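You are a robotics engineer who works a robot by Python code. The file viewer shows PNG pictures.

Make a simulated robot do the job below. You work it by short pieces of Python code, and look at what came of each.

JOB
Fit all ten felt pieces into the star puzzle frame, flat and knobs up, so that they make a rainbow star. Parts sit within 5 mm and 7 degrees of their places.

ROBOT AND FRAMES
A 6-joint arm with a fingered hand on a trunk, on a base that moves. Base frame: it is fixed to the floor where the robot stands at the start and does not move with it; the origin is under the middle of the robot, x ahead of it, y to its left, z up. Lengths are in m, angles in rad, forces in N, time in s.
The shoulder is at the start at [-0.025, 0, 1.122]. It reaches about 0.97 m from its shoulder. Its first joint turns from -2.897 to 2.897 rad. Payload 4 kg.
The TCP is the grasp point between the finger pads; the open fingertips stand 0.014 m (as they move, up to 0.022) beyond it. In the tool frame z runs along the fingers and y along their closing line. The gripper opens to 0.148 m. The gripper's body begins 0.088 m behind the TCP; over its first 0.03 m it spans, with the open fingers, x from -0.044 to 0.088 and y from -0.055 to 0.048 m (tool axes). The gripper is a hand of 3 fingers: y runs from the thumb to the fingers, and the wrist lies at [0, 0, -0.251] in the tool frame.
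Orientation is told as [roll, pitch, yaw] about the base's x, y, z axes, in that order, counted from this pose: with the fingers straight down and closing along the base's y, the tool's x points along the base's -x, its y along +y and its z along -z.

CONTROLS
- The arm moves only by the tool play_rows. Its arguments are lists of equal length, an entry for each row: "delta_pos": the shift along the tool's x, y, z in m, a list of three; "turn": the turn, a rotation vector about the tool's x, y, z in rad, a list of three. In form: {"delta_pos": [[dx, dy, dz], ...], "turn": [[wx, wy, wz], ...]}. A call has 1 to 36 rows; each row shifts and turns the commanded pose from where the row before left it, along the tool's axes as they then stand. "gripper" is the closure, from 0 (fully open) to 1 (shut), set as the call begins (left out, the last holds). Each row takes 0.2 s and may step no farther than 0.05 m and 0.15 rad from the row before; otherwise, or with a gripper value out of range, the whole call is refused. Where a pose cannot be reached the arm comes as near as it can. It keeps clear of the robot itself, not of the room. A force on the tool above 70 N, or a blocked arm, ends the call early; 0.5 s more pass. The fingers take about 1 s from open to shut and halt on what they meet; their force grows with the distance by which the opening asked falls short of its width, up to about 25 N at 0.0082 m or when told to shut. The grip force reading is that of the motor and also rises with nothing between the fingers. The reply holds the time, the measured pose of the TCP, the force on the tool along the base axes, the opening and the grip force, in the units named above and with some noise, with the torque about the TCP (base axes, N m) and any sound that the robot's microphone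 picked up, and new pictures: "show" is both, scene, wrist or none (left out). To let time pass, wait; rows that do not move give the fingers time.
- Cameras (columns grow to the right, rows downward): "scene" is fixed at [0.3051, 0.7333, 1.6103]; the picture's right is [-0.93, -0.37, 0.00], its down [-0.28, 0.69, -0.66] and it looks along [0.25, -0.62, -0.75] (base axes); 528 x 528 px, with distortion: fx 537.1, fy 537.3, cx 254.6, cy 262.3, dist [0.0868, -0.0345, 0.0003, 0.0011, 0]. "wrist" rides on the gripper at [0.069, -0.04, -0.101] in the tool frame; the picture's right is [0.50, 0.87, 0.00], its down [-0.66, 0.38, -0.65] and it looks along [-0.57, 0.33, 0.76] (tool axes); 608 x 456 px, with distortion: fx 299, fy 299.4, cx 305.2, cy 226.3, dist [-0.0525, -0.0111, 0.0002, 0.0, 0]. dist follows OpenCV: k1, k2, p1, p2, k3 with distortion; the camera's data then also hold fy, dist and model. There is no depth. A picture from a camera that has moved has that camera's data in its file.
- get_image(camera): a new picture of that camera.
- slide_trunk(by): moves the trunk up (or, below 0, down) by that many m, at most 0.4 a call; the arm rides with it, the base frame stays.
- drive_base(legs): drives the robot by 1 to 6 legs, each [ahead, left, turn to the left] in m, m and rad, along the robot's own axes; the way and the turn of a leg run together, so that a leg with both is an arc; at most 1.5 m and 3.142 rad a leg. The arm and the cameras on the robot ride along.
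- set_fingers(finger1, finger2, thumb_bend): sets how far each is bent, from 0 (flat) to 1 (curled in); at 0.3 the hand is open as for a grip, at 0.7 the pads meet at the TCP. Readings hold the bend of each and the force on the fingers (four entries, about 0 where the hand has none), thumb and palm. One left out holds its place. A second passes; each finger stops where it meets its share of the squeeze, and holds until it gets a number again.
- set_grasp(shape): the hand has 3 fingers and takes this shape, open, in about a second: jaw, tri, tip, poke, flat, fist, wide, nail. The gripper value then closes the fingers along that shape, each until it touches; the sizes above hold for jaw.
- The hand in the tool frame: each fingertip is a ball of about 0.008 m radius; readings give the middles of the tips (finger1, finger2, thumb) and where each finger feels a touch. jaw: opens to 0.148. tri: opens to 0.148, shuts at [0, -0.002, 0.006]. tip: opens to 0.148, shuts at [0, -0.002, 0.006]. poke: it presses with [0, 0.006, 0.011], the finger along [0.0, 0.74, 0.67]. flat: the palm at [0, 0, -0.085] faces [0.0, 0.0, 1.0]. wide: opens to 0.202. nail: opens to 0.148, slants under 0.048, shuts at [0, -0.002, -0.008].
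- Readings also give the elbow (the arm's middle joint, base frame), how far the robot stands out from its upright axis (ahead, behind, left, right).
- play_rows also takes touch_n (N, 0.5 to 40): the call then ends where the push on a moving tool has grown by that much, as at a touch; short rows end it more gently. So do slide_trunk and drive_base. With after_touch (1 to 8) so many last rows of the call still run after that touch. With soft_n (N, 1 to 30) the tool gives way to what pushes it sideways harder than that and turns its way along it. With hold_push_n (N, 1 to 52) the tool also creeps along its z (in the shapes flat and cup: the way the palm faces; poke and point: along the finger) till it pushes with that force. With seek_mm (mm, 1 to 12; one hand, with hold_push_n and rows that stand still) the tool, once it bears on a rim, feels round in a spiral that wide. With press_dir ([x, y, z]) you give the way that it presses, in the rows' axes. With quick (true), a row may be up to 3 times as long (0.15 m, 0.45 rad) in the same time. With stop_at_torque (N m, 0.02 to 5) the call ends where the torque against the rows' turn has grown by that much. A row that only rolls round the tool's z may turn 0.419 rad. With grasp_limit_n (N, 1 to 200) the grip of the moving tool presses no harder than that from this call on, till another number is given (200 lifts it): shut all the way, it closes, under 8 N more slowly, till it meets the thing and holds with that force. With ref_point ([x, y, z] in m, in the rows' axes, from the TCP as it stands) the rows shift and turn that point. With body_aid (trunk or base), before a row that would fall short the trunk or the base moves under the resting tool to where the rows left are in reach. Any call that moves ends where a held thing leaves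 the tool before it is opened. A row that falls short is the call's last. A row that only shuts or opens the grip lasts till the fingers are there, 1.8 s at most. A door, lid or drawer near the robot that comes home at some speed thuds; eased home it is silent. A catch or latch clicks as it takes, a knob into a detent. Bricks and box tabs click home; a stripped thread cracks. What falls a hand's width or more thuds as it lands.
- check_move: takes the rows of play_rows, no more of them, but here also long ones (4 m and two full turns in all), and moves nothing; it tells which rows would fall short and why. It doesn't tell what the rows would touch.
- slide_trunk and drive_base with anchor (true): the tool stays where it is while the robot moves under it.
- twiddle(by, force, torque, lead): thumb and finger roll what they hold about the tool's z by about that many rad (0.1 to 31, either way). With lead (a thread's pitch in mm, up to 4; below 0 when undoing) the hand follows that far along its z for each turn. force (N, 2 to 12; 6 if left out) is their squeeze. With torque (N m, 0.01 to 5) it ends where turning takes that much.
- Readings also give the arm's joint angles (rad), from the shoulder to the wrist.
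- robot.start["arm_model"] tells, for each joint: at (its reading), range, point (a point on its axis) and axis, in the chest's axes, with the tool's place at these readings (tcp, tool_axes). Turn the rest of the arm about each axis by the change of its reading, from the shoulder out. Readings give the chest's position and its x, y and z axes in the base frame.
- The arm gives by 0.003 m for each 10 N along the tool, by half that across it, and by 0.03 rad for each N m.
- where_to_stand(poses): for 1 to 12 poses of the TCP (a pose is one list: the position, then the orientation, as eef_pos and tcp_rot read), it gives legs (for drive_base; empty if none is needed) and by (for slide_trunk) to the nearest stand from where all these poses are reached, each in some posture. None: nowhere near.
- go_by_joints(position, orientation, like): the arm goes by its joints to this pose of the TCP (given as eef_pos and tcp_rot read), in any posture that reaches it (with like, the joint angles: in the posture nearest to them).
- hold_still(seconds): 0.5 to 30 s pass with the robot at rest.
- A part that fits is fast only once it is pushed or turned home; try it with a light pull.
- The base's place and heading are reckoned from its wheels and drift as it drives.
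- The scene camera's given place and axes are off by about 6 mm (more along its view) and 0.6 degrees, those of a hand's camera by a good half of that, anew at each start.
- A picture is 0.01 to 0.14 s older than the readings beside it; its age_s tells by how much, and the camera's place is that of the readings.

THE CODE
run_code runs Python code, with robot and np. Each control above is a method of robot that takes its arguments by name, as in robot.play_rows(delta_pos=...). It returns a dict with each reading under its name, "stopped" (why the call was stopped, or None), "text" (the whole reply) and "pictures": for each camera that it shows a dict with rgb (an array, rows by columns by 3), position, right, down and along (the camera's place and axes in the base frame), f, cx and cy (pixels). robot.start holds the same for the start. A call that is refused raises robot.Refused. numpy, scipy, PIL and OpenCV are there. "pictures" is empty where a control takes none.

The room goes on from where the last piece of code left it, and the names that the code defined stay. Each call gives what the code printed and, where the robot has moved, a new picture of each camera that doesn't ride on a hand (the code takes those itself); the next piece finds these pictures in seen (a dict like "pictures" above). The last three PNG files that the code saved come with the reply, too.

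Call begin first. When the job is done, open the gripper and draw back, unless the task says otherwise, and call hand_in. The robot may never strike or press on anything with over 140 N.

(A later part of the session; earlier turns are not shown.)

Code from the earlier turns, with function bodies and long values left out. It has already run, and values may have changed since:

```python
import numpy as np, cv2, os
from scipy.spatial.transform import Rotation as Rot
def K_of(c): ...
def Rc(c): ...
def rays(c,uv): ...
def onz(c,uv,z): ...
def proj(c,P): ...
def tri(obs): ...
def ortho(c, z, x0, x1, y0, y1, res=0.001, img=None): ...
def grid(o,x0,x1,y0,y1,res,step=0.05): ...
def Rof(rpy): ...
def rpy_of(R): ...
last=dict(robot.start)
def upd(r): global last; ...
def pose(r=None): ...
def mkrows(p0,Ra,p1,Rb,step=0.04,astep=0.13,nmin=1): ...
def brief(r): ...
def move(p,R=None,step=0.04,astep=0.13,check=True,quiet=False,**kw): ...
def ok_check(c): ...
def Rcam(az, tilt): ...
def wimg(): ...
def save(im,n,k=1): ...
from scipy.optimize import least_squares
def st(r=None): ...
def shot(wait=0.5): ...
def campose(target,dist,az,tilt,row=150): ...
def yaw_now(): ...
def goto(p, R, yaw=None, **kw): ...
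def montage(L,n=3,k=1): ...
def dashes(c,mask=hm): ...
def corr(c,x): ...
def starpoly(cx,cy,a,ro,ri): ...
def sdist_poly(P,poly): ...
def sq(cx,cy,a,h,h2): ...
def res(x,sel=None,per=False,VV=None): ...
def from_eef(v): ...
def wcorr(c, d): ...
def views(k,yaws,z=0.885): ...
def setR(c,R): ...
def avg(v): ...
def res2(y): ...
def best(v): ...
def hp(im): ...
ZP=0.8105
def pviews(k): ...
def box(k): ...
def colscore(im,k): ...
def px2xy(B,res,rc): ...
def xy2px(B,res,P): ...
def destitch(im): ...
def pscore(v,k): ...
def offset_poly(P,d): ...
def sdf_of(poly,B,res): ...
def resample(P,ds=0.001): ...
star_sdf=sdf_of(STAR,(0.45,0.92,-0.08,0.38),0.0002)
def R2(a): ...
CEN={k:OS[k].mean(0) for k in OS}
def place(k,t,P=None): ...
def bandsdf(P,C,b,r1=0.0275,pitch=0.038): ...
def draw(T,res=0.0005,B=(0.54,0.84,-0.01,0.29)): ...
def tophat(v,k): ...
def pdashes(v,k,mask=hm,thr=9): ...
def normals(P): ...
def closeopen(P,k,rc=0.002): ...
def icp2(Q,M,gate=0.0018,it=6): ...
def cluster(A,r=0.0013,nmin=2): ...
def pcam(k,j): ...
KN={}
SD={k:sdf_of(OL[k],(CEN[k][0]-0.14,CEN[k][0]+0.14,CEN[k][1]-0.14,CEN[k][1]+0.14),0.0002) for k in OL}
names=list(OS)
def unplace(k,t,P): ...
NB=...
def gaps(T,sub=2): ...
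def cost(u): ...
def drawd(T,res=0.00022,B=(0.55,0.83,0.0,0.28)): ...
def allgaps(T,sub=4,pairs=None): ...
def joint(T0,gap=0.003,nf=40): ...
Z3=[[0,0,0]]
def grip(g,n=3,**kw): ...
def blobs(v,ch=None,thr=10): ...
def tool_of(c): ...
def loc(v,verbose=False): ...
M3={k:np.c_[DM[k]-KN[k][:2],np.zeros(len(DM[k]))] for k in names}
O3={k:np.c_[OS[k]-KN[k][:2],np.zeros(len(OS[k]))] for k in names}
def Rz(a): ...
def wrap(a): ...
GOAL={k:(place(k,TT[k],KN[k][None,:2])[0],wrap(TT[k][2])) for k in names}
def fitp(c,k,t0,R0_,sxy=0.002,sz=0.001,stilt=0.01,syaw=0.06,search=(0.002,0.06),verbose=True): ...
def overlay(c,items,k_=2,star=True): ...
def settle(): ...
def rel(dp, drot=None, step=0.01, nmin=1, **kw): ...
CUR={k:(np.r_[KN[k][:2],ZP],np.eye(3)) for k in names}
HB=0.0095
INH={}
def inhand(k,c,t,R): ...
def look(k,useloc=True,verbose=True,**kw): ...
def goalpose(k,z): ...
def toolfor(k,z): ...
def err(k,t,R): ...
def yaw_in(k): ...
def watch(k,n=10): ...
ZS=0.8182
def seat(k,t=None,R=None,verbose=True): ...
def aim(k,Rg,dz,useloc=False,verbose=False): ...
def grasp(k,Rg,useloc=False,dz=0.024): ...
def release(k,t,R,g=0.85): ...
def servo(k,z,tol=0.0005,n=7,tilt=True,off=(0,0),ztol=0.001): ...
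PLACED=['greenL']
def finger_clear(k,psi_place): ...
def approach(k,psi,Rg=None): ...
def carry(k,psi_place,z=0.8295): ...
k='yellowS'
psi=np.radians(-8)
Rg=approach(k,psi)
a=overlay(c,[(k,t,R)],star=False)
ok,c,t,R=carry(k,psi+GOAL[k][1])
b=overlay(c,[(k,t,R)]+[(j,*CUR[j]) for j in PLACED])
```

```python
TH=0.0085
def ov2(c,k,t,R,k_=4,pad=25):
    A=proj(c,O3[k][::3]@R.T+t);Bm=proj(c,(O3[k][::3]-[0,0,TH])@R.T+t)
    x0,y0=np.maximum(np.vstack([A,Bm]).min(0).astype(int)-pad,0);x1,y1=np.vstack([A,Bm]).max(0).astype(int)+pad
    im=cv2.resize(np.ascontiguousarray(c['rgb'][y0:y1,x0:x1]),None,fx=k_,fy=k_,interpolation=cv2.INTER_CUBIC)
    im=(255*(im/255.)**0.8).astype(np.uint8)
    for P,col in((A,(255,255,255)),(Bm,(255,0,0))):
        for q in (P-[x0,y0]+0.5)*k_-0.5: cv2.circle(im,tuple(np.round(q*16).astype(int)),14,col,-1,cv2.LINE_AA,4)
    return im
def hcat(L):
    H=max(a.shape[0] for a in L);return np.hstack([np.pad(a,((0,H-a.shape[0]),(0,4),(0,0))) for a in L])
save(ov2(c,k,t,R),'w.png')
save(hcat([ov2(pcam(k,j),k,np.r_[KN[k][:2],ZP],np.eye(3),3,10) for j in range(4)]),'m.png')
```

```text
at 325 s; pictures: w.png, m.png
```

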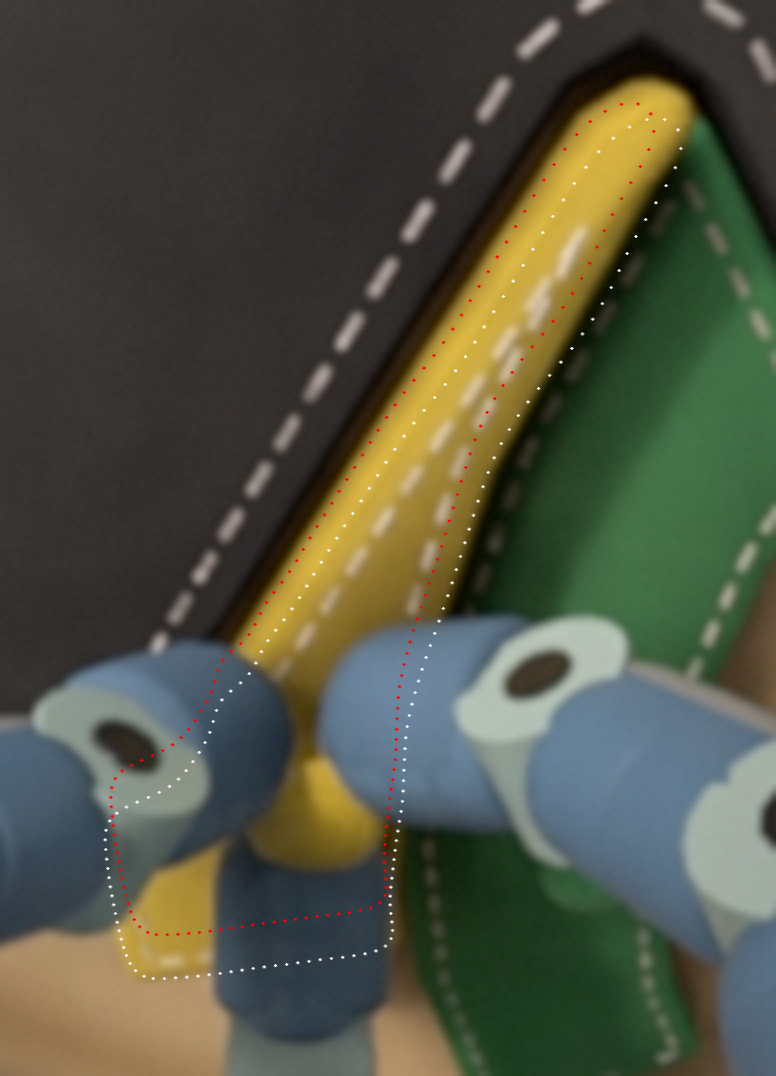

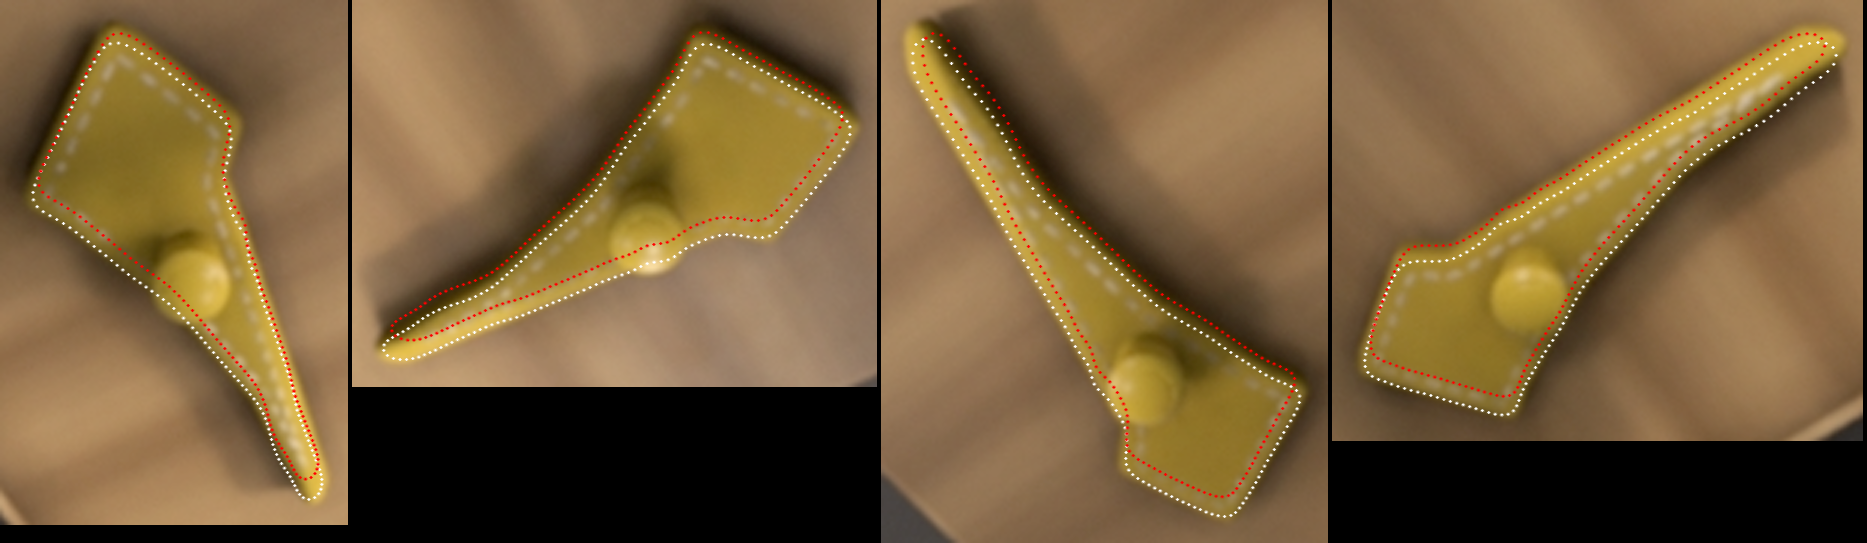

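```python
def lower(k,z=ZS+0.0022):
    c,t,R=look(k,verbose=False)
    r=rel([0,0,z-t[2]],step=0.001,touch_n=2.5);brief(r)
    c,t,R=look(k);tg,Rgo=goalpose(k,ZS)
    print('  off',((t-tg)*1000).round(2),np.degrees(Rot.from_matrix(R@Rgo.T).as_rotvec()).round(2),last['force'],last['ft_torque'])
    return r['stopped'],c,t,R
ok,c,t,R=servo(k,0.8285,tol=0.0004)
s_,c,t,R=lower(k)
save(overlay(c,[(k,t,R)]+[(j,*CUR[j]) for j in PLACED]),'w.png')
```

```text
servo 0 err mm [ 0.18 -0.31  1.2 ] rot deg [-0.42 -0.35  0.13] max [0.5  0.42] F [-0.1, -0.7, -0.5]
 servo 1 err mm [-0.84 -0.66  0.09] rot deg [-0.4  -0.35 -0.37] max [1.28 0.42] F [0.5, -0.9, -0.2]
 servo 2 err mm [-0.36  0.67  0.06] rot deg [-0.4  -0.36  0.1 ] max [0.83 0.43] F [-0.8, 0.1, -0.6]
 servo 3 err mm [ 0.01 -0.29  0.01] rot deg [-0.38 -0.41  0.16] max [0.49 0.49] F [-0.1, -0.2, 1.0]
t 331.9 pos [0.638, 0.0891, 0.8344] rot [0.04, -0.002, -0.061] F [0.1, 0.0, 0.6] w 0.0103 gf 25.5 stopped None
[frame pts 62 err 0.32] yellowS n 16 / 40 err 0.47 t [0.6369 0.0906 0.8214] rpy deg [-0.47 -0.04  5.62] sd [ 0.2  0.1  0.3 13.2  5.7  3. ]
  off [ 0.48 -0.02  3.18] [-0.46 -0.08 -0.22] [0.1, -0.5, -0.4] [-0.01, 0.0, -0.01]
at 332 s; pictures: scene, w.png
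```

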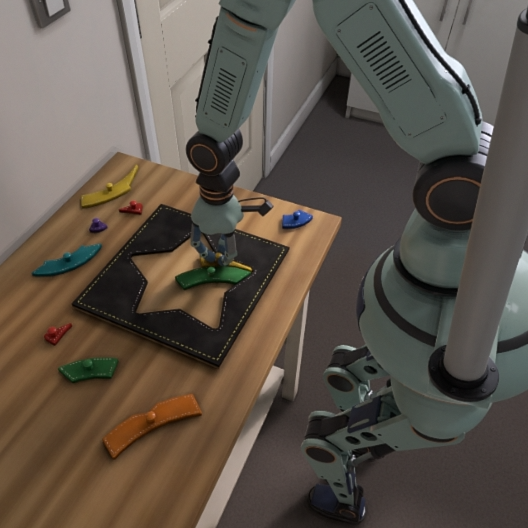

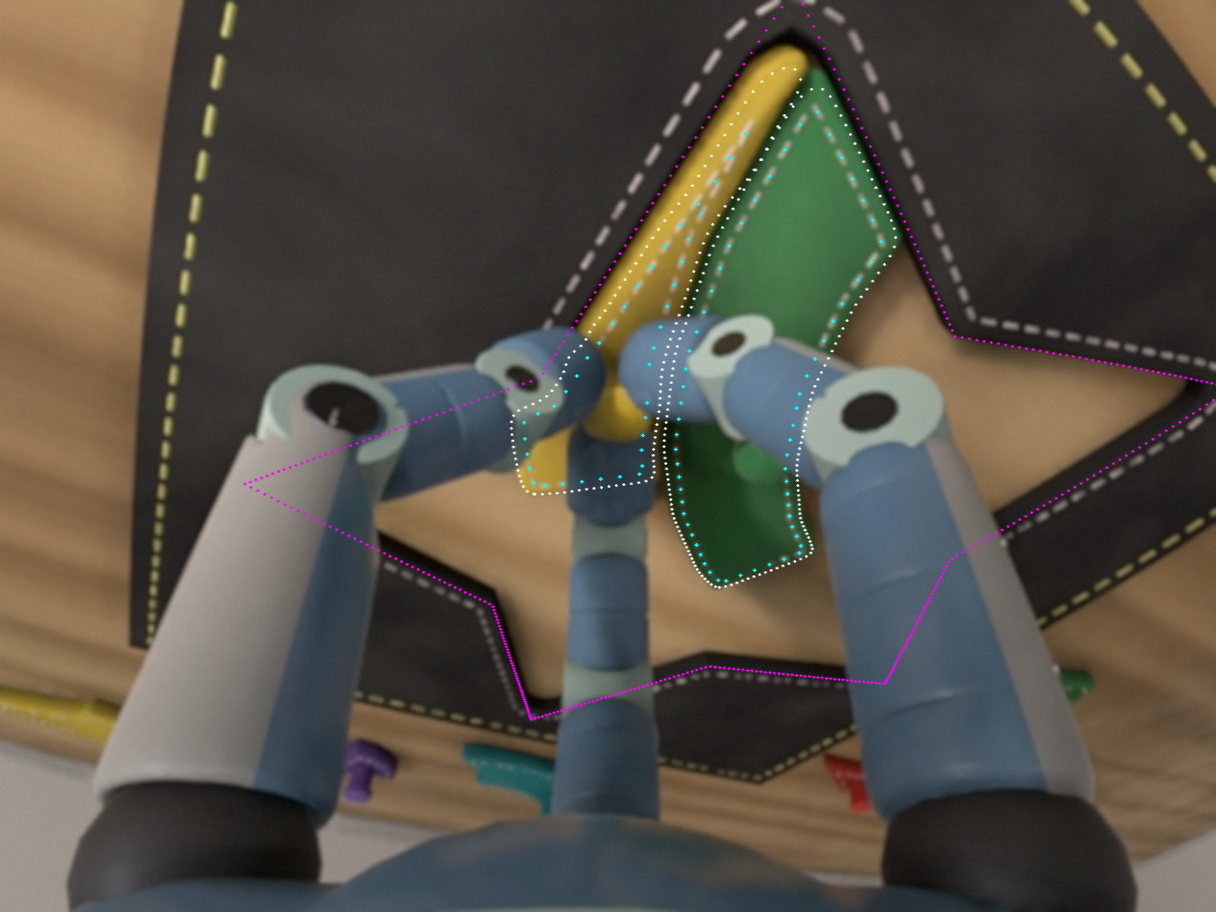

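```python
r=rel([0,0,-0.002],step=0.0007,touch_n=3);brief(r)
c,t,R=look(k)
c,t,R=release(k,t,R);PLACED.append(k)
def recheck(c,ks=None):
    for j in (ks or PLACED):
        t,R=CUR[j];a=np.arctan2(R[1,0],R[0,0])
        try: t,R,m_=fitp(c,j,np.r_[t[:2],ZS],Rz(a),sz=0.001,stilt=0.02,search=(0.0015,0.04),verbose=False)
        except Exception as e: print('  ',j,'not seen');continue
        tg,Rgo=goalpose(j,ZS)
        good=m_>=max(9,0.33*len(M3[j]))
        if good: CUR[j]=(t,R)
        print('  ',j,'n',m_,'/',len(M3[j]),'off mm',((t-tg)*1000).round(2),'deg',np.degrees(Rot.from_matrix(R@Rgo.T).as_rotvec()).round(2),'' if good else '(poorly seen)')
recheck(c)
save(overlay(c,[]),'w.png')
```

```text
t 333.4 pos [0.6368, 0.0906, 0.8326] rot [0.04, -0.002, -0.061] F [0.0, -0.8, 2.0] w 0.0104 gf 25.1 stopped None
[frame pts 67 err 0.35] yellowS n 16 / 40 err 0.38 t [0.6366 0.091  0.8193] rpy deg [-0.96  0.45  5.77] sd [ 0.1  0.1  0.3 15.1  5.3  2.5]
   yellowS off goal mm [-0.1   0.4   0.92] deg [-1.06  0.33  0.02] max [0.42 0.57] frame pts 67
yellowS n 29 / 40 err 0.33 t [0.6366 0.0911 0.8191] rpy deg [-0.86  0.33  5.97] sd [ 0.1  0.1  0.4 13.4  7.6  2.3]
   yellowS off goal mm [0.15 0.45 0.88] deg [-0.89  0.24  0.13] max [0.57 0.46] frame pts 84
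   greenL n 41 / 62 off mm [0.05 0.01 0.15] deg [-0.45 -0.07  0.32] 
   yellowS n 29 / 40 off mm [0.15 0.45 0.87] deg [-0.89  0.24  0.13]
at 339 s; pictures: scene, w.png
```

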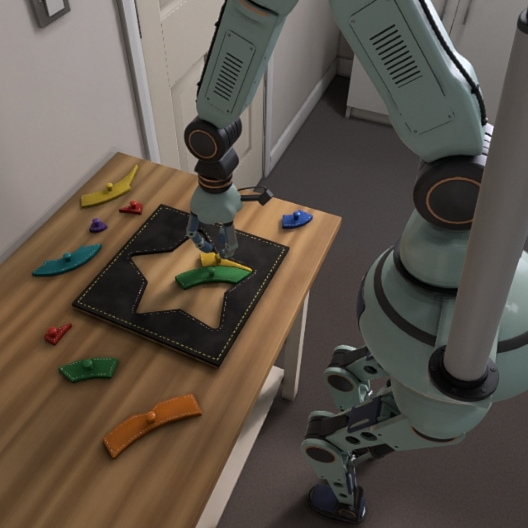

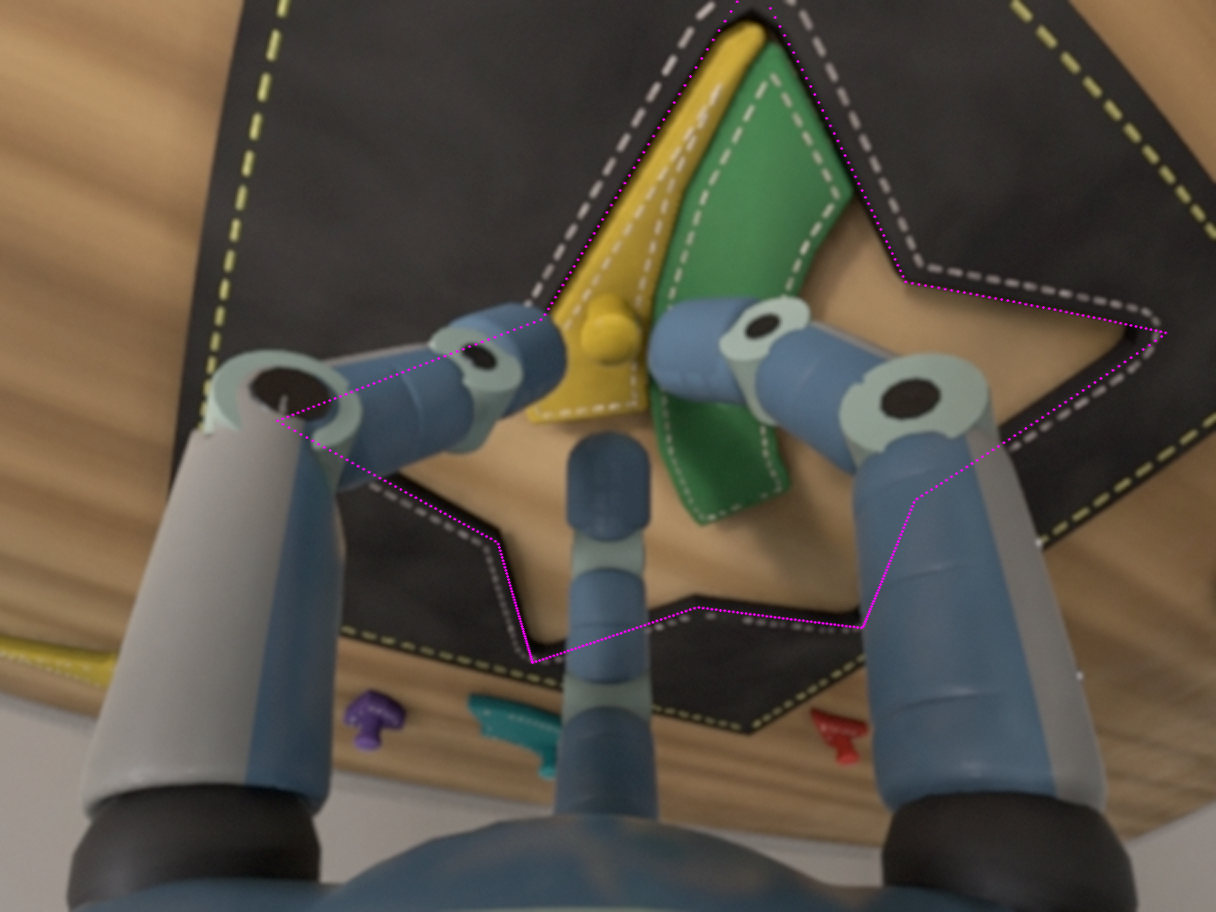

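```python
def carry(k,psi_place,z=0.8295):
    rel([0,0,0.016],step=0.004);rel([0,0,0.045],step=0.02);settle()
    p_,_=pose()
    if p_[0]>0.86: rel([0.84-p_[0],0,0],step=0.02);settle()
    c,t,R=look(k,False,search=(0.0015,0.12))
    pt,Rt=toolfor(k,0.872);r=goto(pt,Rt,yaw=psi_place,step=0.03,quiet=True);assert r is not None and not r['stopped']
    c,t,R=look(k,search=(0.0015,0.12))
    pt,Rt=toolfor(k,0.85);move(pt,Rt,step=0.012,quiet=True)
    ok,c,t,R=servo(k,0.848,tol=0.002,ztol=0.003)
    rel([0,0,z-t[2]],step=0.005,touch_n=4);assert not last['stopped'],last['stopped']
    return servo(k,z)
k='yellowL';psi=np.radians(17);Rg=Rof([0,0,psi])
rel([0,0,0.02]);settle();goto([0.88,-0.024,0.875],Rg,yaw=psi);grip(0.8,2);settle()
p0,Ra=pose();a_,b_=mkrows(p0,Ra,np.r_[KN[k][:2],0.824],Rg);print(robot.check_move(delta_pos=a_,turn=b_)['text'])
r=move([*KN[k][:2],0.86],Rg,step=0.01,touch_n=4);st()
d,w,c,t,R=aim(k,Rg,0.034,verbose=True);save(overlay(c,[(k,t,R)],star=False),'w.png')
```

```text
t 341.9 pos [0.8813, -0.0277, 0.876] rot [0.007, 0.0, 0.297] F [0.3, -0.4, 0.0] w 0.0221 gf 0.1 stopped None
every row is in reach
fingertips at the last pose, as now bent (base frame): [[0.936, -0.017, 0.816], [0.974, -0.005, 0.816], [0.965, -0.043, 0.816]]
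t 346.9 pos [0.958, -0.0223, 0.8584] rot [-0.004, 0.0, 0.298] F [0.8, 0.0, -0.4] w 0.0297 gf 0.1 stopped None
joint angles [0.122, 1.138, 0.0, 0.66, 0.014, 1.208, -1.99]
trunk travel left (down, up) [-0.272, 0.045]
robot x, y, heading [0.2839, 0.0613, 0.006]
stands out [0.726, 0.28, 0.337, 0.26]
chest position [0.2268, 0.0611, 1.1258]
chest axes [[0.9907, 0.0062, -0.1356], [-0.0062, 1.0, 0.0], [0.1356, 0.0008, 0.9908]]
yellowL n 46 / 68 err 0.34 t [ 0.9601 -0.0237  0.8102] rpy deg [ 0.03 -0.06 -0.03] sd [0.1 0.  0.1 2.1 2.9 0.9]
 aim n 46 / 68 d mm [ 2.77 -1.72  1.66]
at 347 s; pictures: scene, w.png
```

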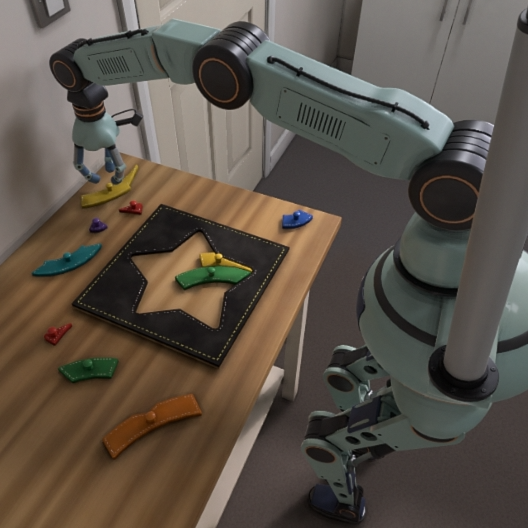

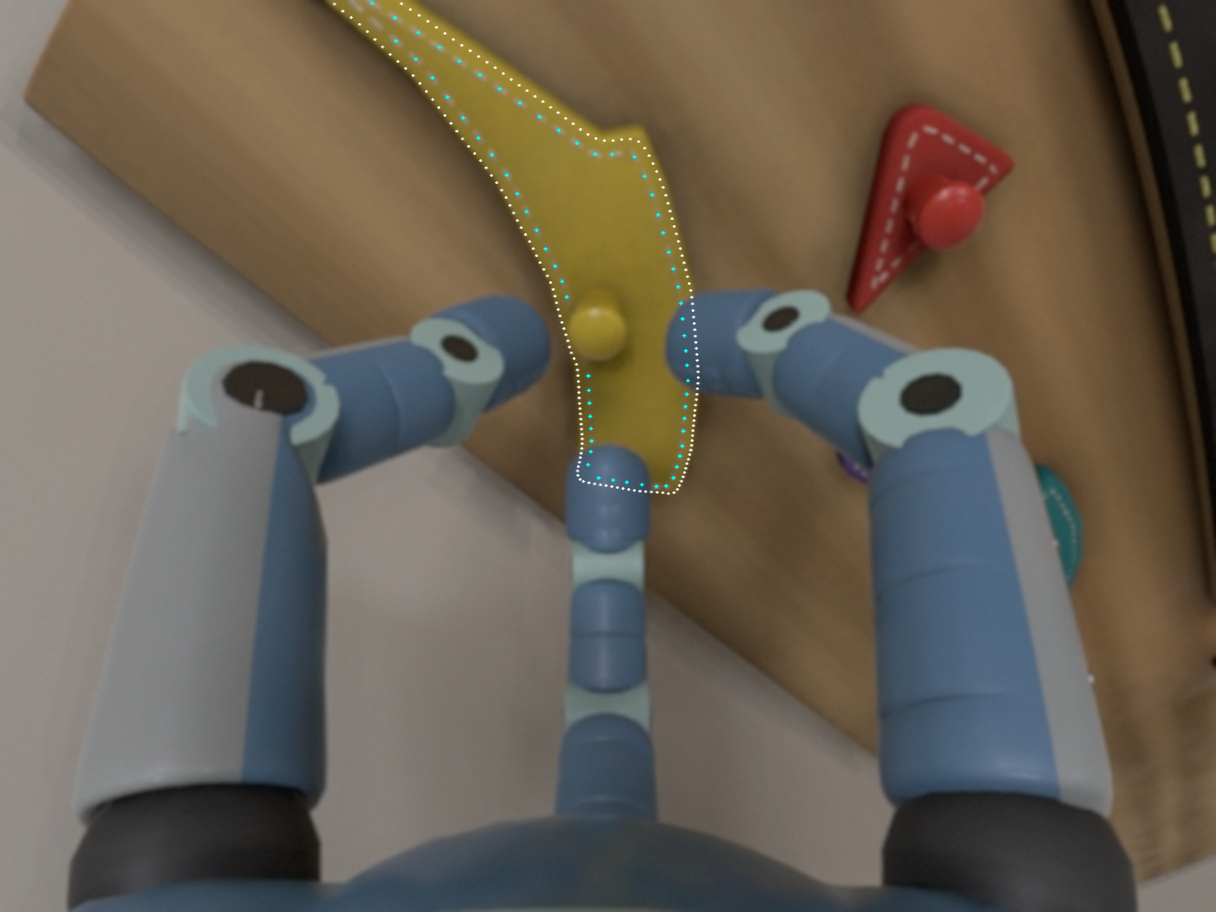

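```python
c,t,R=grasp(k,Rg,False,0.034);a=overlay(c,[(k,t,R)],star=False)
ok,c,t,R=carry(k,psi+GOAL[k][1]-2*np.pi)
b=overlay(c,[(k,t,R)]+[(j,*CUR[j]) for j in PLACED])
save(b,'w.png')
```

```text
aim n 46 / 68 d mm [ 2.73 -1.73  1.69]
 aim n 43 / 68 d mm [-0.46 -0.49 -0.06]
 aim n 41 / 68 d mm [ 0.05 -0.32 -1.54]
 aim n 42 / 68 d mm [0.23 1.1  0.13]
 aim n 37 / 68 d mm [-0.6  -0.32  0.61]
 grip 0.0096 [16.2, 15.7, 0.0, 0.1, 16.7, 0.0] [0.3, 0.5, 0.2]
yellowL n 38 / 68 err 0.51 t [ 0.961  -0.0233  0.8112] rpy deg [ 0.04 -0.86  1.71] sd [0.  0.  0.1 3.2 6.7 0.9]
 in tool [ 0.1  0.3 14.1]
[frame pts 0 err 0.00] yellowL n 32 / 68 err 0.66 t [ 0.839  -0.021   0.8716] rpy deg [ 0.01 -0.86  1.79] sd [0.1 0.  0.2 4.  8.3 1.3]
[frame pts 115 err 0.27] yellowL n 30 / 68 err 0.55 t [0.7137 0.1554 0.8729] rpy deg [  0.17  -0.3  179.07] sd [0.  0.  0.1 3.4 7.9 1. ]
 servo 0 err mm [-0.76  1.79  2.65] rot deg [-0.01 -0.19 -0.11] max [2.07 0.15] F [0.0, 0.1, 0.2]
 servo 1 err mm [-0.04 -0.09 -0.12] rot deg [ 0.   -0.16 -0.13] max [0.23 0.14] F [0.4, 0.6, -0.4]
 servo 0 err mm [-0.37  0.08 -1.28] rot deg [-0.05 -0.19 -0.12] max [0.53 0.12] F [-1.0, -0.3, -0.4]
 servo 1 err mm [-0.34  0.01 -0.35] rot deg [-0.05 -0.16 -0.13] max [0.5 0.1] F [0.1, -0.2, -0.7]
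at 375 s; pictures: scene, w.png
```

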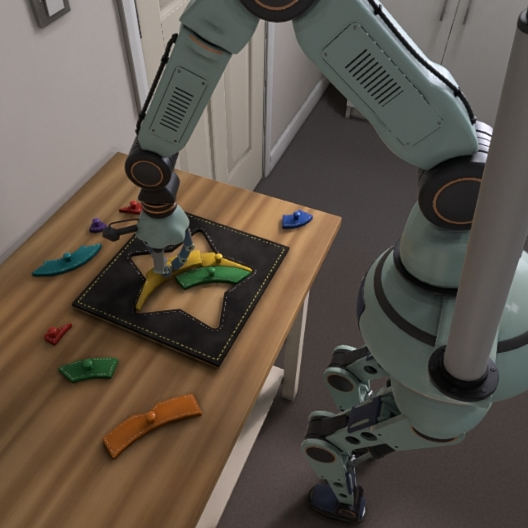

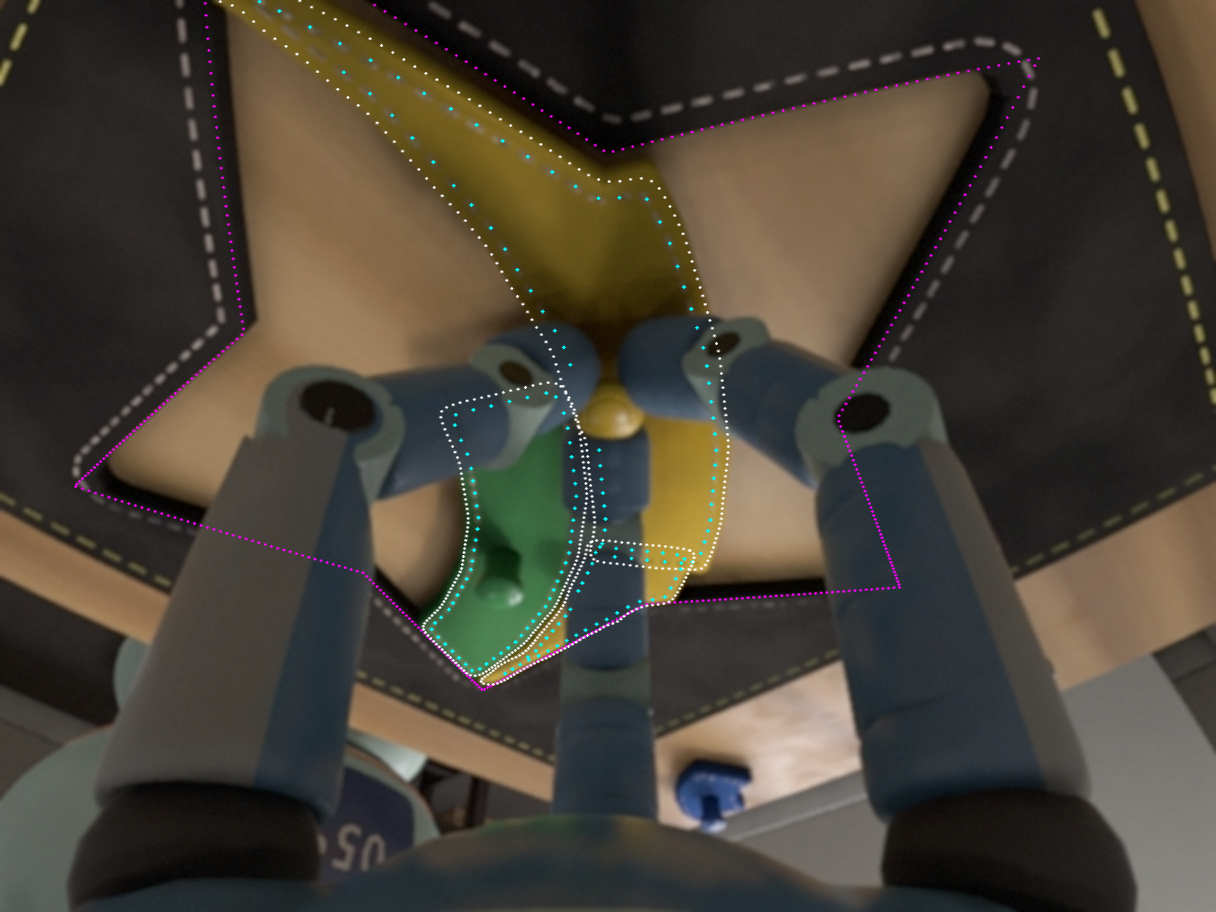

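```python
s_,c,t,R=lower(k)
save(overlay(c,[]),'w.png')
```

```text
t 378.1 pos [0.7139, 0.1575, 0.8357] rot [0.004, 0.024, -2.908] F [0.3, 0.0, -0.3] w 0.009 gf 17.6 stopped None
[frame pts 61 err 0.33] yellowL n 31 / 68 err 0.48 t [0.714  0.1567 0.8207] rpy deg [  1.62  -0.75 179.21] sd [0.1 0.  0.1 3.9 9.4 1.2]
  off [ 0.22 -0.39  2.54] [-1.61  0.78  0.52] [-0.6, 0.8, -0.3] [-0.04, 0.01, 0.0]
at 379 s; pictures: scene, w.png
```

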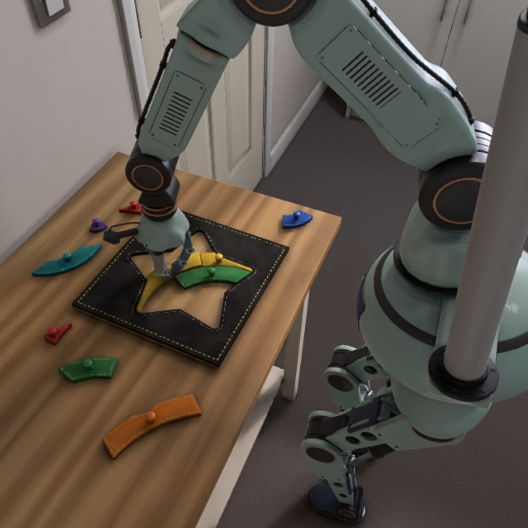

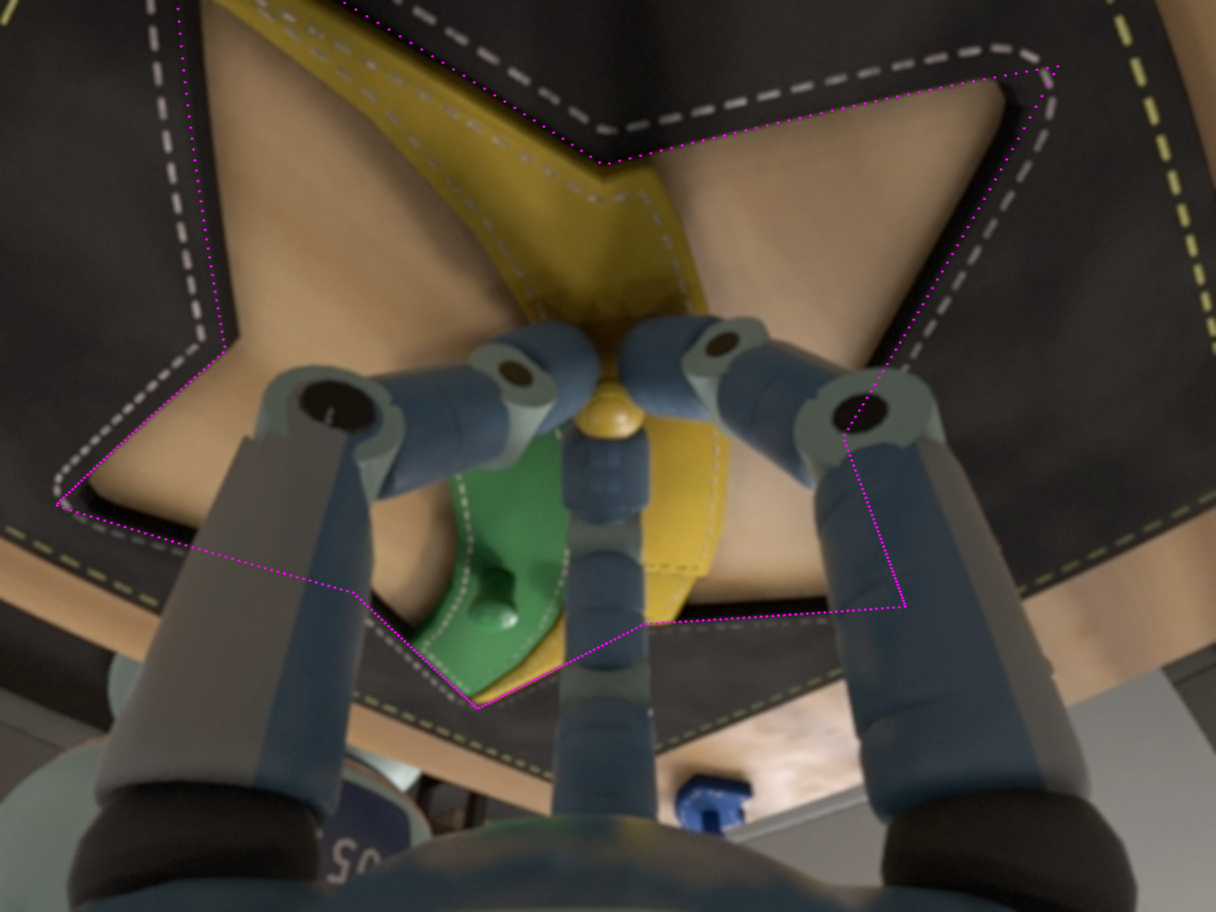

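```python
recheck(c)
r=rel([0.0004,0.0004,0],nmin=2)
c,t,R=look(k,stilt=0.03);print(last['force'],last['ft_torque'])
r=rel([0,0,-0.0017],step=0.0006,touch_n=3);brief(r)
c,t,R=look(k,stilt=0.03);print(last['force'],last['ft_torque'],GOAL[k][0],np.degrees(GOAL[k][1]))
```

```text
greenL n 24 / 62 off mm [-0.55 -0.1  -0.2 ] deg [-1.34 -1.03  0.32] 
   yellowS n 9 / 40 off mm [0.44 0.5  0.78] deg [-0.01  0.38  0.2 ] (poorly seen)
[frame pts 62 err 0.28] yellowL n 31 / 68 err 0.46 t [0.7139 0.1565 0.821 ] rpy deg [  1.13  -1.96 178.94] sd [0.  0.  0.1 4.  9.8 1.2]
[0.1, -0.6, -1.2] [0.0, 0.0, 0.01]
t 381.1 pos [0.7143, 0.1576, 0.8347] rot [0.004, 0.026, -2.908] F [-0.3, 0.3, -0.8] w 0.0086 gf 17.5 stopped None
[frame pts 58 err 0.30] yellowL n 33 / 68 err 0.42 t [0.7136 0.1576 0.8198] rpy deg [  0.69  -1.27 178.41] sd [0.  0.  0.1 3.7 9.  1.1]
[0.6, -0.3, -0.8] [0.01, 0.0, -0.01] [0.71373513 0.15705819] 178.70321586030462
at 382 s; pictures: scene
```

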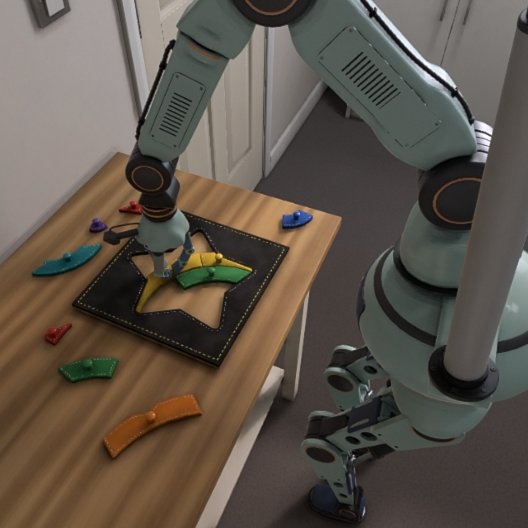

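```python
r=rel([0,0,-0.001],step=0.0005,touch_n=3);brief(r)
c,t,R=look(k,stilt=0.03)
c,t,R=release(k,t,R);PLACED.append(k)
rel([0,0,0.02]);upd(robot.play_rows(delta_pos=Z3*3,turn=Z3*3,gripper=0.0));settle()
pp,RR=campose([0.665,0.14,0.818],0.21,-90,14,row=150);print(pp)
goto(pp,RR)
v=shot();c,n_,e_=loc(v,True);recheck(c)
B=(0.55,0.83,0.0,0.28)
save((255*(ortho(c,ZS,*B,res=0.00022)/255.)**0.8).astype(np.uint8),'m.png')
```

```text
t 382.8 pos [0.7136, 0.1571, 0.8319] rot [0.004, 0.026, -2.908] F [-0.5, -0.3, 1.1] w 0.0086 gf 17.5 stopped None
[frame pts 59 err 0.36] yellowL n 31 / 68 err 0.35 t [0.7135 0.1575 0.8183] rpy deg [ -0.12  -1.33 178.4 ] sd [0.1 0.  0.1 3.8 8.  1.1]
   yellowL off goal mm [-0.08  0.74  0.11] deg [-0.27 -0.88 -0.19] max [0.93 0.57] frame pts 58
yellowL n 39 / 68 err 0.38 t [0.7135 0.1575 0.818 ] rpy deg [  0.2    0.04 178.45] sd [0.1 0.  0.2 5.4 7.9 1.3]
   yellowL off goal mm [-0.27  0.47 -0.17] deg [-0.2  -0.04 -0.25] max [0.83 0.34] frame pts 96
[0.66596437 0.1131772  0.90386875]
t 393.0 pos [0.665, 0.1129, 0.9033] rot [-0.247, 0.396, -2.145] F [-0.4, -0.5, -1.2] w 0.1478 gf 0.0 stopped None
loc 136 0.25 [ 0.26  0.31 -0.17  0.36  0.79  0.23]
   greenL n 57 / 62 off mm [0.04 0.09 0.34] deg [-0.77 -0.42  0.42] 
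   yellowS n 29 / 40 off mm [-0.02  0.1   0.23] deg [-0.67  0.21 -0.33] 
   yellowL n 49 / 68 off mm [-0.04  0.58  0.25] deg [-0.46  0.19 -0.28]
at 393 s; pictures: scene, m.png
```

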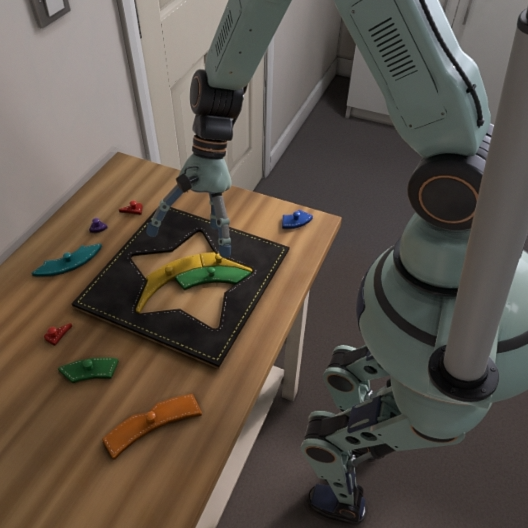

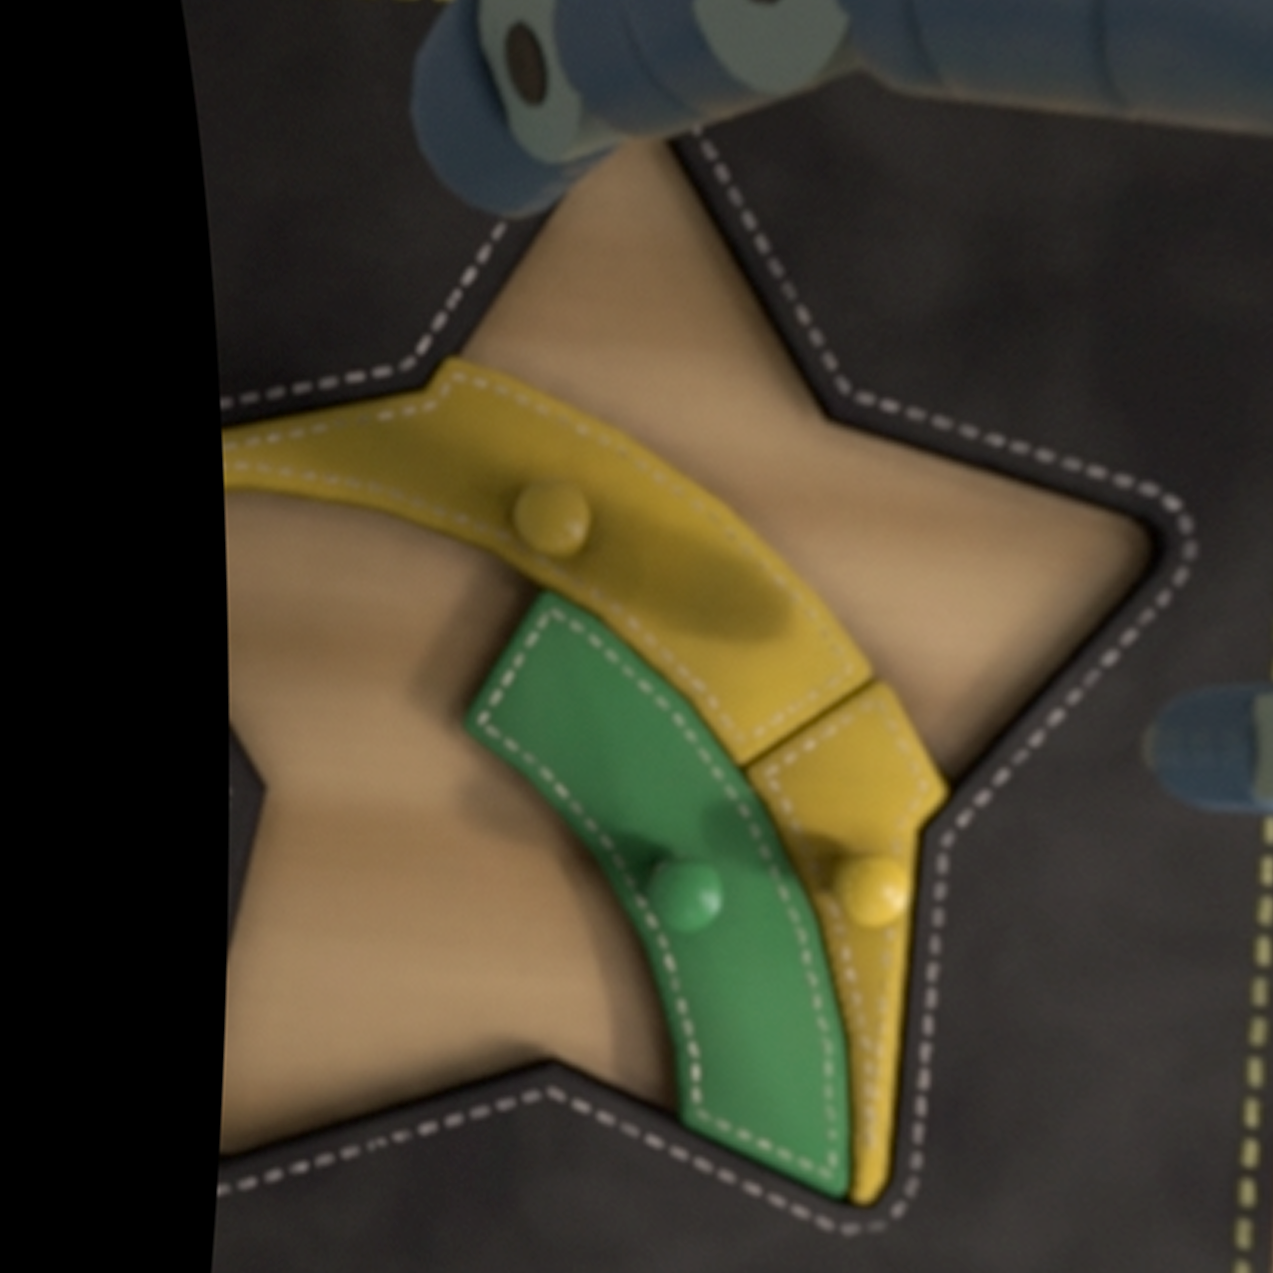

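```python
GOAL0=dict(GOAL)
def T_of(k,xy,a): return np.r_[np.array(xy)-R2(a)@(KN[k][:2]-CEN[k]),a]
def regoal(k):
    T={j:(T_of(j,CUR[j][0][:2],np.arctan2(CUR[j][1][1,0],CUR[j][1][0,0])) if j in PLACED else T_of(j,*GOAL0[j])) for j in names}
    prs=[p_ for p_ in NB if k in p_]
    def G(u):
        T[k]=T_of(k,GOAL0[k][0]+u[:2]*0.001,GOAL0[k][1]+u[2]*0.02)
        g={(k,'frame'):-star_sdf(place(k,T[k]))}
        for a,b in prs: g[(a,b)]=SD[b](unplace(b,T[b],place(a,T[a])))
        return g
    o=least_squares(lambda u:np.concatenate([np.clip(0.0032-g,0,None)*1000 for g in G(u).values()]),np.zeros(3),jac='3-point')
    GOAL[k]=(GOAL0[k][0]+o.x[:2]*0.001,GOAL0[k][1]+o.x[2]*0.02)
    print('regoal',k,o.x.round(2),{kk:round(float(g.min())*1000,1) for kk,g in G(o.x).items()})
move([0.66,0.2,0.92],Rof([0,0,-1.5]),quiet=True)
k='orange';psi=np.radians(-5);regoal(k);print(finger_clear(k,psi+GOAL[k][1]))
Rg=approach(k,psi)
c,t,R=grasp(k,Rg,False,0.025)
ok,c,t,R=carry(k,psi+GOAL[k][1])
save(overlay(c,[(k,t,R)]),'w.png')
```

```text
regoal orange [-0.16  0.12 -0.02] {('orange', 'frame'): 2.3, ('yellowS', 'orange'): 2.3, ('yellowL', 'orange'): 2.6, ('orange', 'red1'): 2.5, ('orange', 'red2'): 2.5}
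[('yellowL', 52, 38)]
 aim n 51 / 70 d mm [ 0.26 -2.01  0.75]
 aim n 51 / 70 d mm [0.29 0.95 1.07]
 aim n 52 / 70 d mm [ 1.29  0.41 -2.12]
 aim n 46 / 70 d mm [-0.25  0.38 -0.83]
 aim n 46 / 70 d mm [ 0.18 -0.55  0.15]
 grip 0.0113 [14.7, 14.2, 0.0, 0.1, 15.3, 0.0] [-0.5, 0.7, 0.4]
orange n 38 / 70 err 0.38 t [0.5987 0.4348 0.8109] rpy deg [0.67 0.05 2.95] sd [0.1 0.  0.1 3.4 5.6 0.9]
 in tool [-0.4 -1.3 14.2]
[frame pts 0 err 0.00] orange n 42 / 70 err 0.52 t [0.6002 0.4358 0.8723] rpy deg [ 0.65 -0.01  2.94] sd [0.1 0.  0.1 3.3 5.9 0.8]
[frame pts 60 err 0.26] orange n 41 / 70 err 0.27 t [0.7251 0.1033 0.8724] rpy deg [-0.46 -0.78 -1.22] sd [0.  0.  0.1 3.  4.1 0.7]
 servo 0 err mm [-1.6   1.87  1.39] rot deg [-0.19 -0.18  0.31] max [2.88 0.14] F [-0.5, 0.1, -0.3]
 servo 1 err mm [0.37 0.35 1.34] rot deg [-0.31 -0.28 -0.65] max [1.16 0.24] F [-0.3, -0.8, 0.0]
 servo 0 err mm [-0.6   1.38 -0.39] rot deg [-0.33 -0.29 -0.68] max [2.41 0.26] F [0.4, 1.1, 0.0]
 servo 1 err mm [ 1.02  0.36 -0.45] rot deg [-0.33 -0.29 -0.16] max [1.24 0.26] F [0.1, -0.7, -0.2]
 servo 2 err mm [ 1.02  0.29 -0.46] rot deg [-0.3  -0.31 -0.15] max [1.22 0.22] F [0.0, -0.5, -0.7]
 servo 3 err mm [-1.21  0.61  0.4 ] rot deg [-0.34 -0.3  -0.19] max [1.6  0.26] F [0.3, -0.1, -1.4]
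 servo 4 err mm [ 0.19 -0.04  0.28] rot deg [-0.32 -0.3   0.35] max [0.63 0.24] F [-0.7, -0.1, -1.2]
at 427 s; pictures: scene, w.png
```

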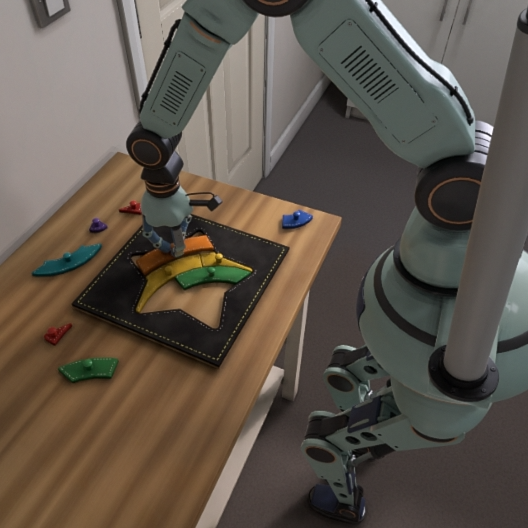

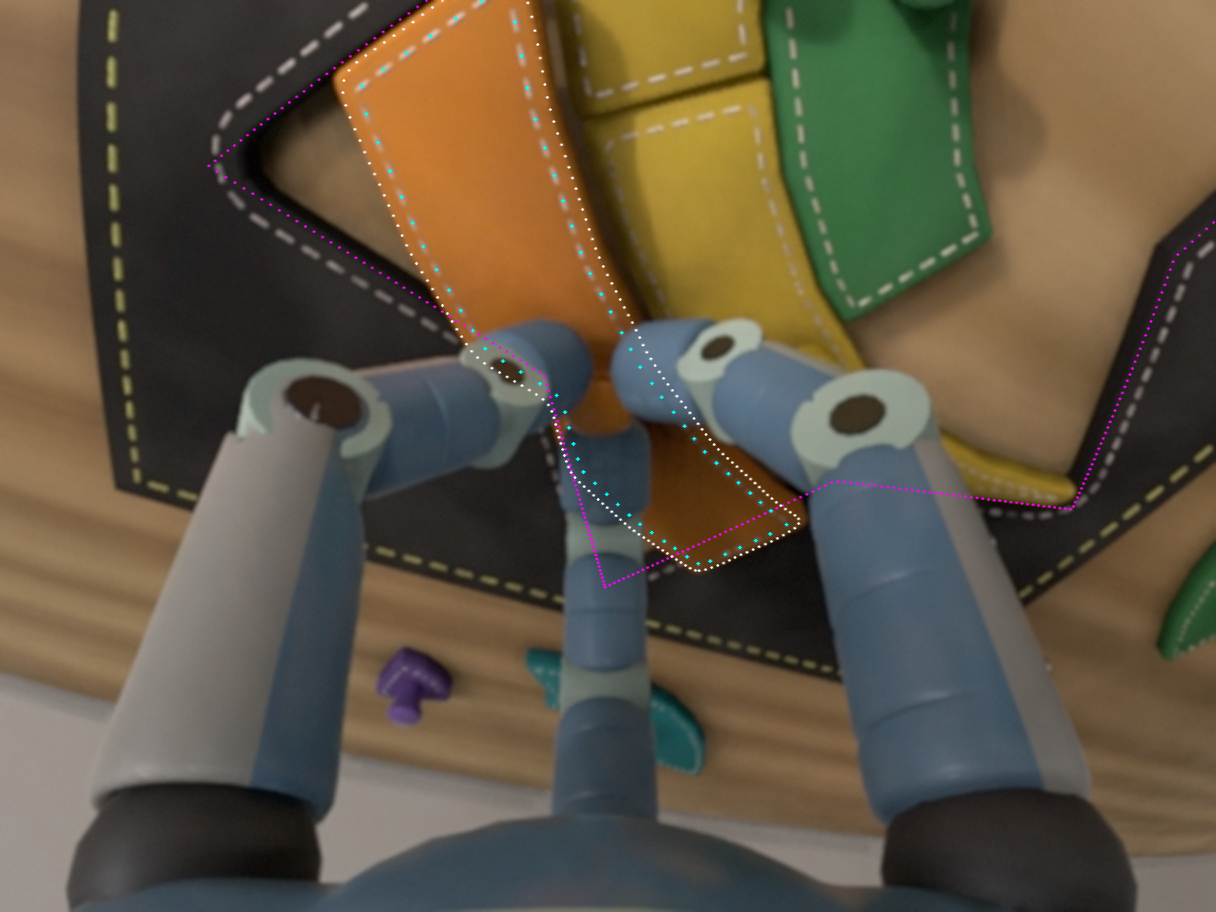

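```python
def insert(k,zend=ZS+0.0008):
    c,t,R=look(k,verbose=False)
    for i in range(10):
        tg,Rgo=goalpose(k,ZS);w=Rot.from_matrix(R@Rgo.T).as_rotvec();e=err(k,t,R)
        print('  ins off',((t-tg)*1000).round(2),np.degrees(w).round(2),'max',(np.array(e)*1000).round(2),last['force'],last['ft_torque'])
        if t[2]<zend+0.0006: return True,c,t,R
        if last['force'][2]>3.5 or e[1]>0.003: print('  blocked?');return False,c,t,R
        d=np.r_[(tg-t)[:2]*0.5*(np.linalg.norm((tg-t)[:2])>0.0004),max(zend-t[2],-0.003)]
        r=rel(d,np.array([0,0,-w[2]*0.6*(abs(w[2])>0.006)]),step=0.001,touch_n=4)
        if r['stopped']: print('  ',r['stopped'][:60])
        c,t,R=look(k,verbose=False,stilt=0.03)
    return False,c,t,R
ok,c,t,R=insert(k)
save(overlay(c,[]),'w.png')
```

```text
ins off [ 0.19  0.   11.6 ] [-0.18  0.13  0.71] max [1.08 0.29] [-0.1, 0.5, -0.4] [-0.01, -0.01, -0.01]
  ins off [ 0.57 -0.92  8.08] [-0.39 -0.41  0.28] max [1.46 0.27] [-0.3, 0.6, -0.5] [0.01, -0.01, 0.02]
  ins off [-0.72 -0.22  5.86] [-0.26 -0.12  0.26] max [1.04 0.25] [0.7, -0.9, 0.0] [0.01, -0.03, 0.02]
  ins off [0.32 0.11 3.58] [-0.29 -0.36  0.34] max [0.69 0.23] [0.9, 0.7, 0.9] [0.03, -0.02, 0.02]
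  ins off [ 0.59 -0.7   0.62] [-0.23 -0.25  0.32] max [1.34 0.16] [-0.3, 0.0, 0.2] [0.03, -0.02, 0.03]
at 434 s; pictures: scene, w.png
```

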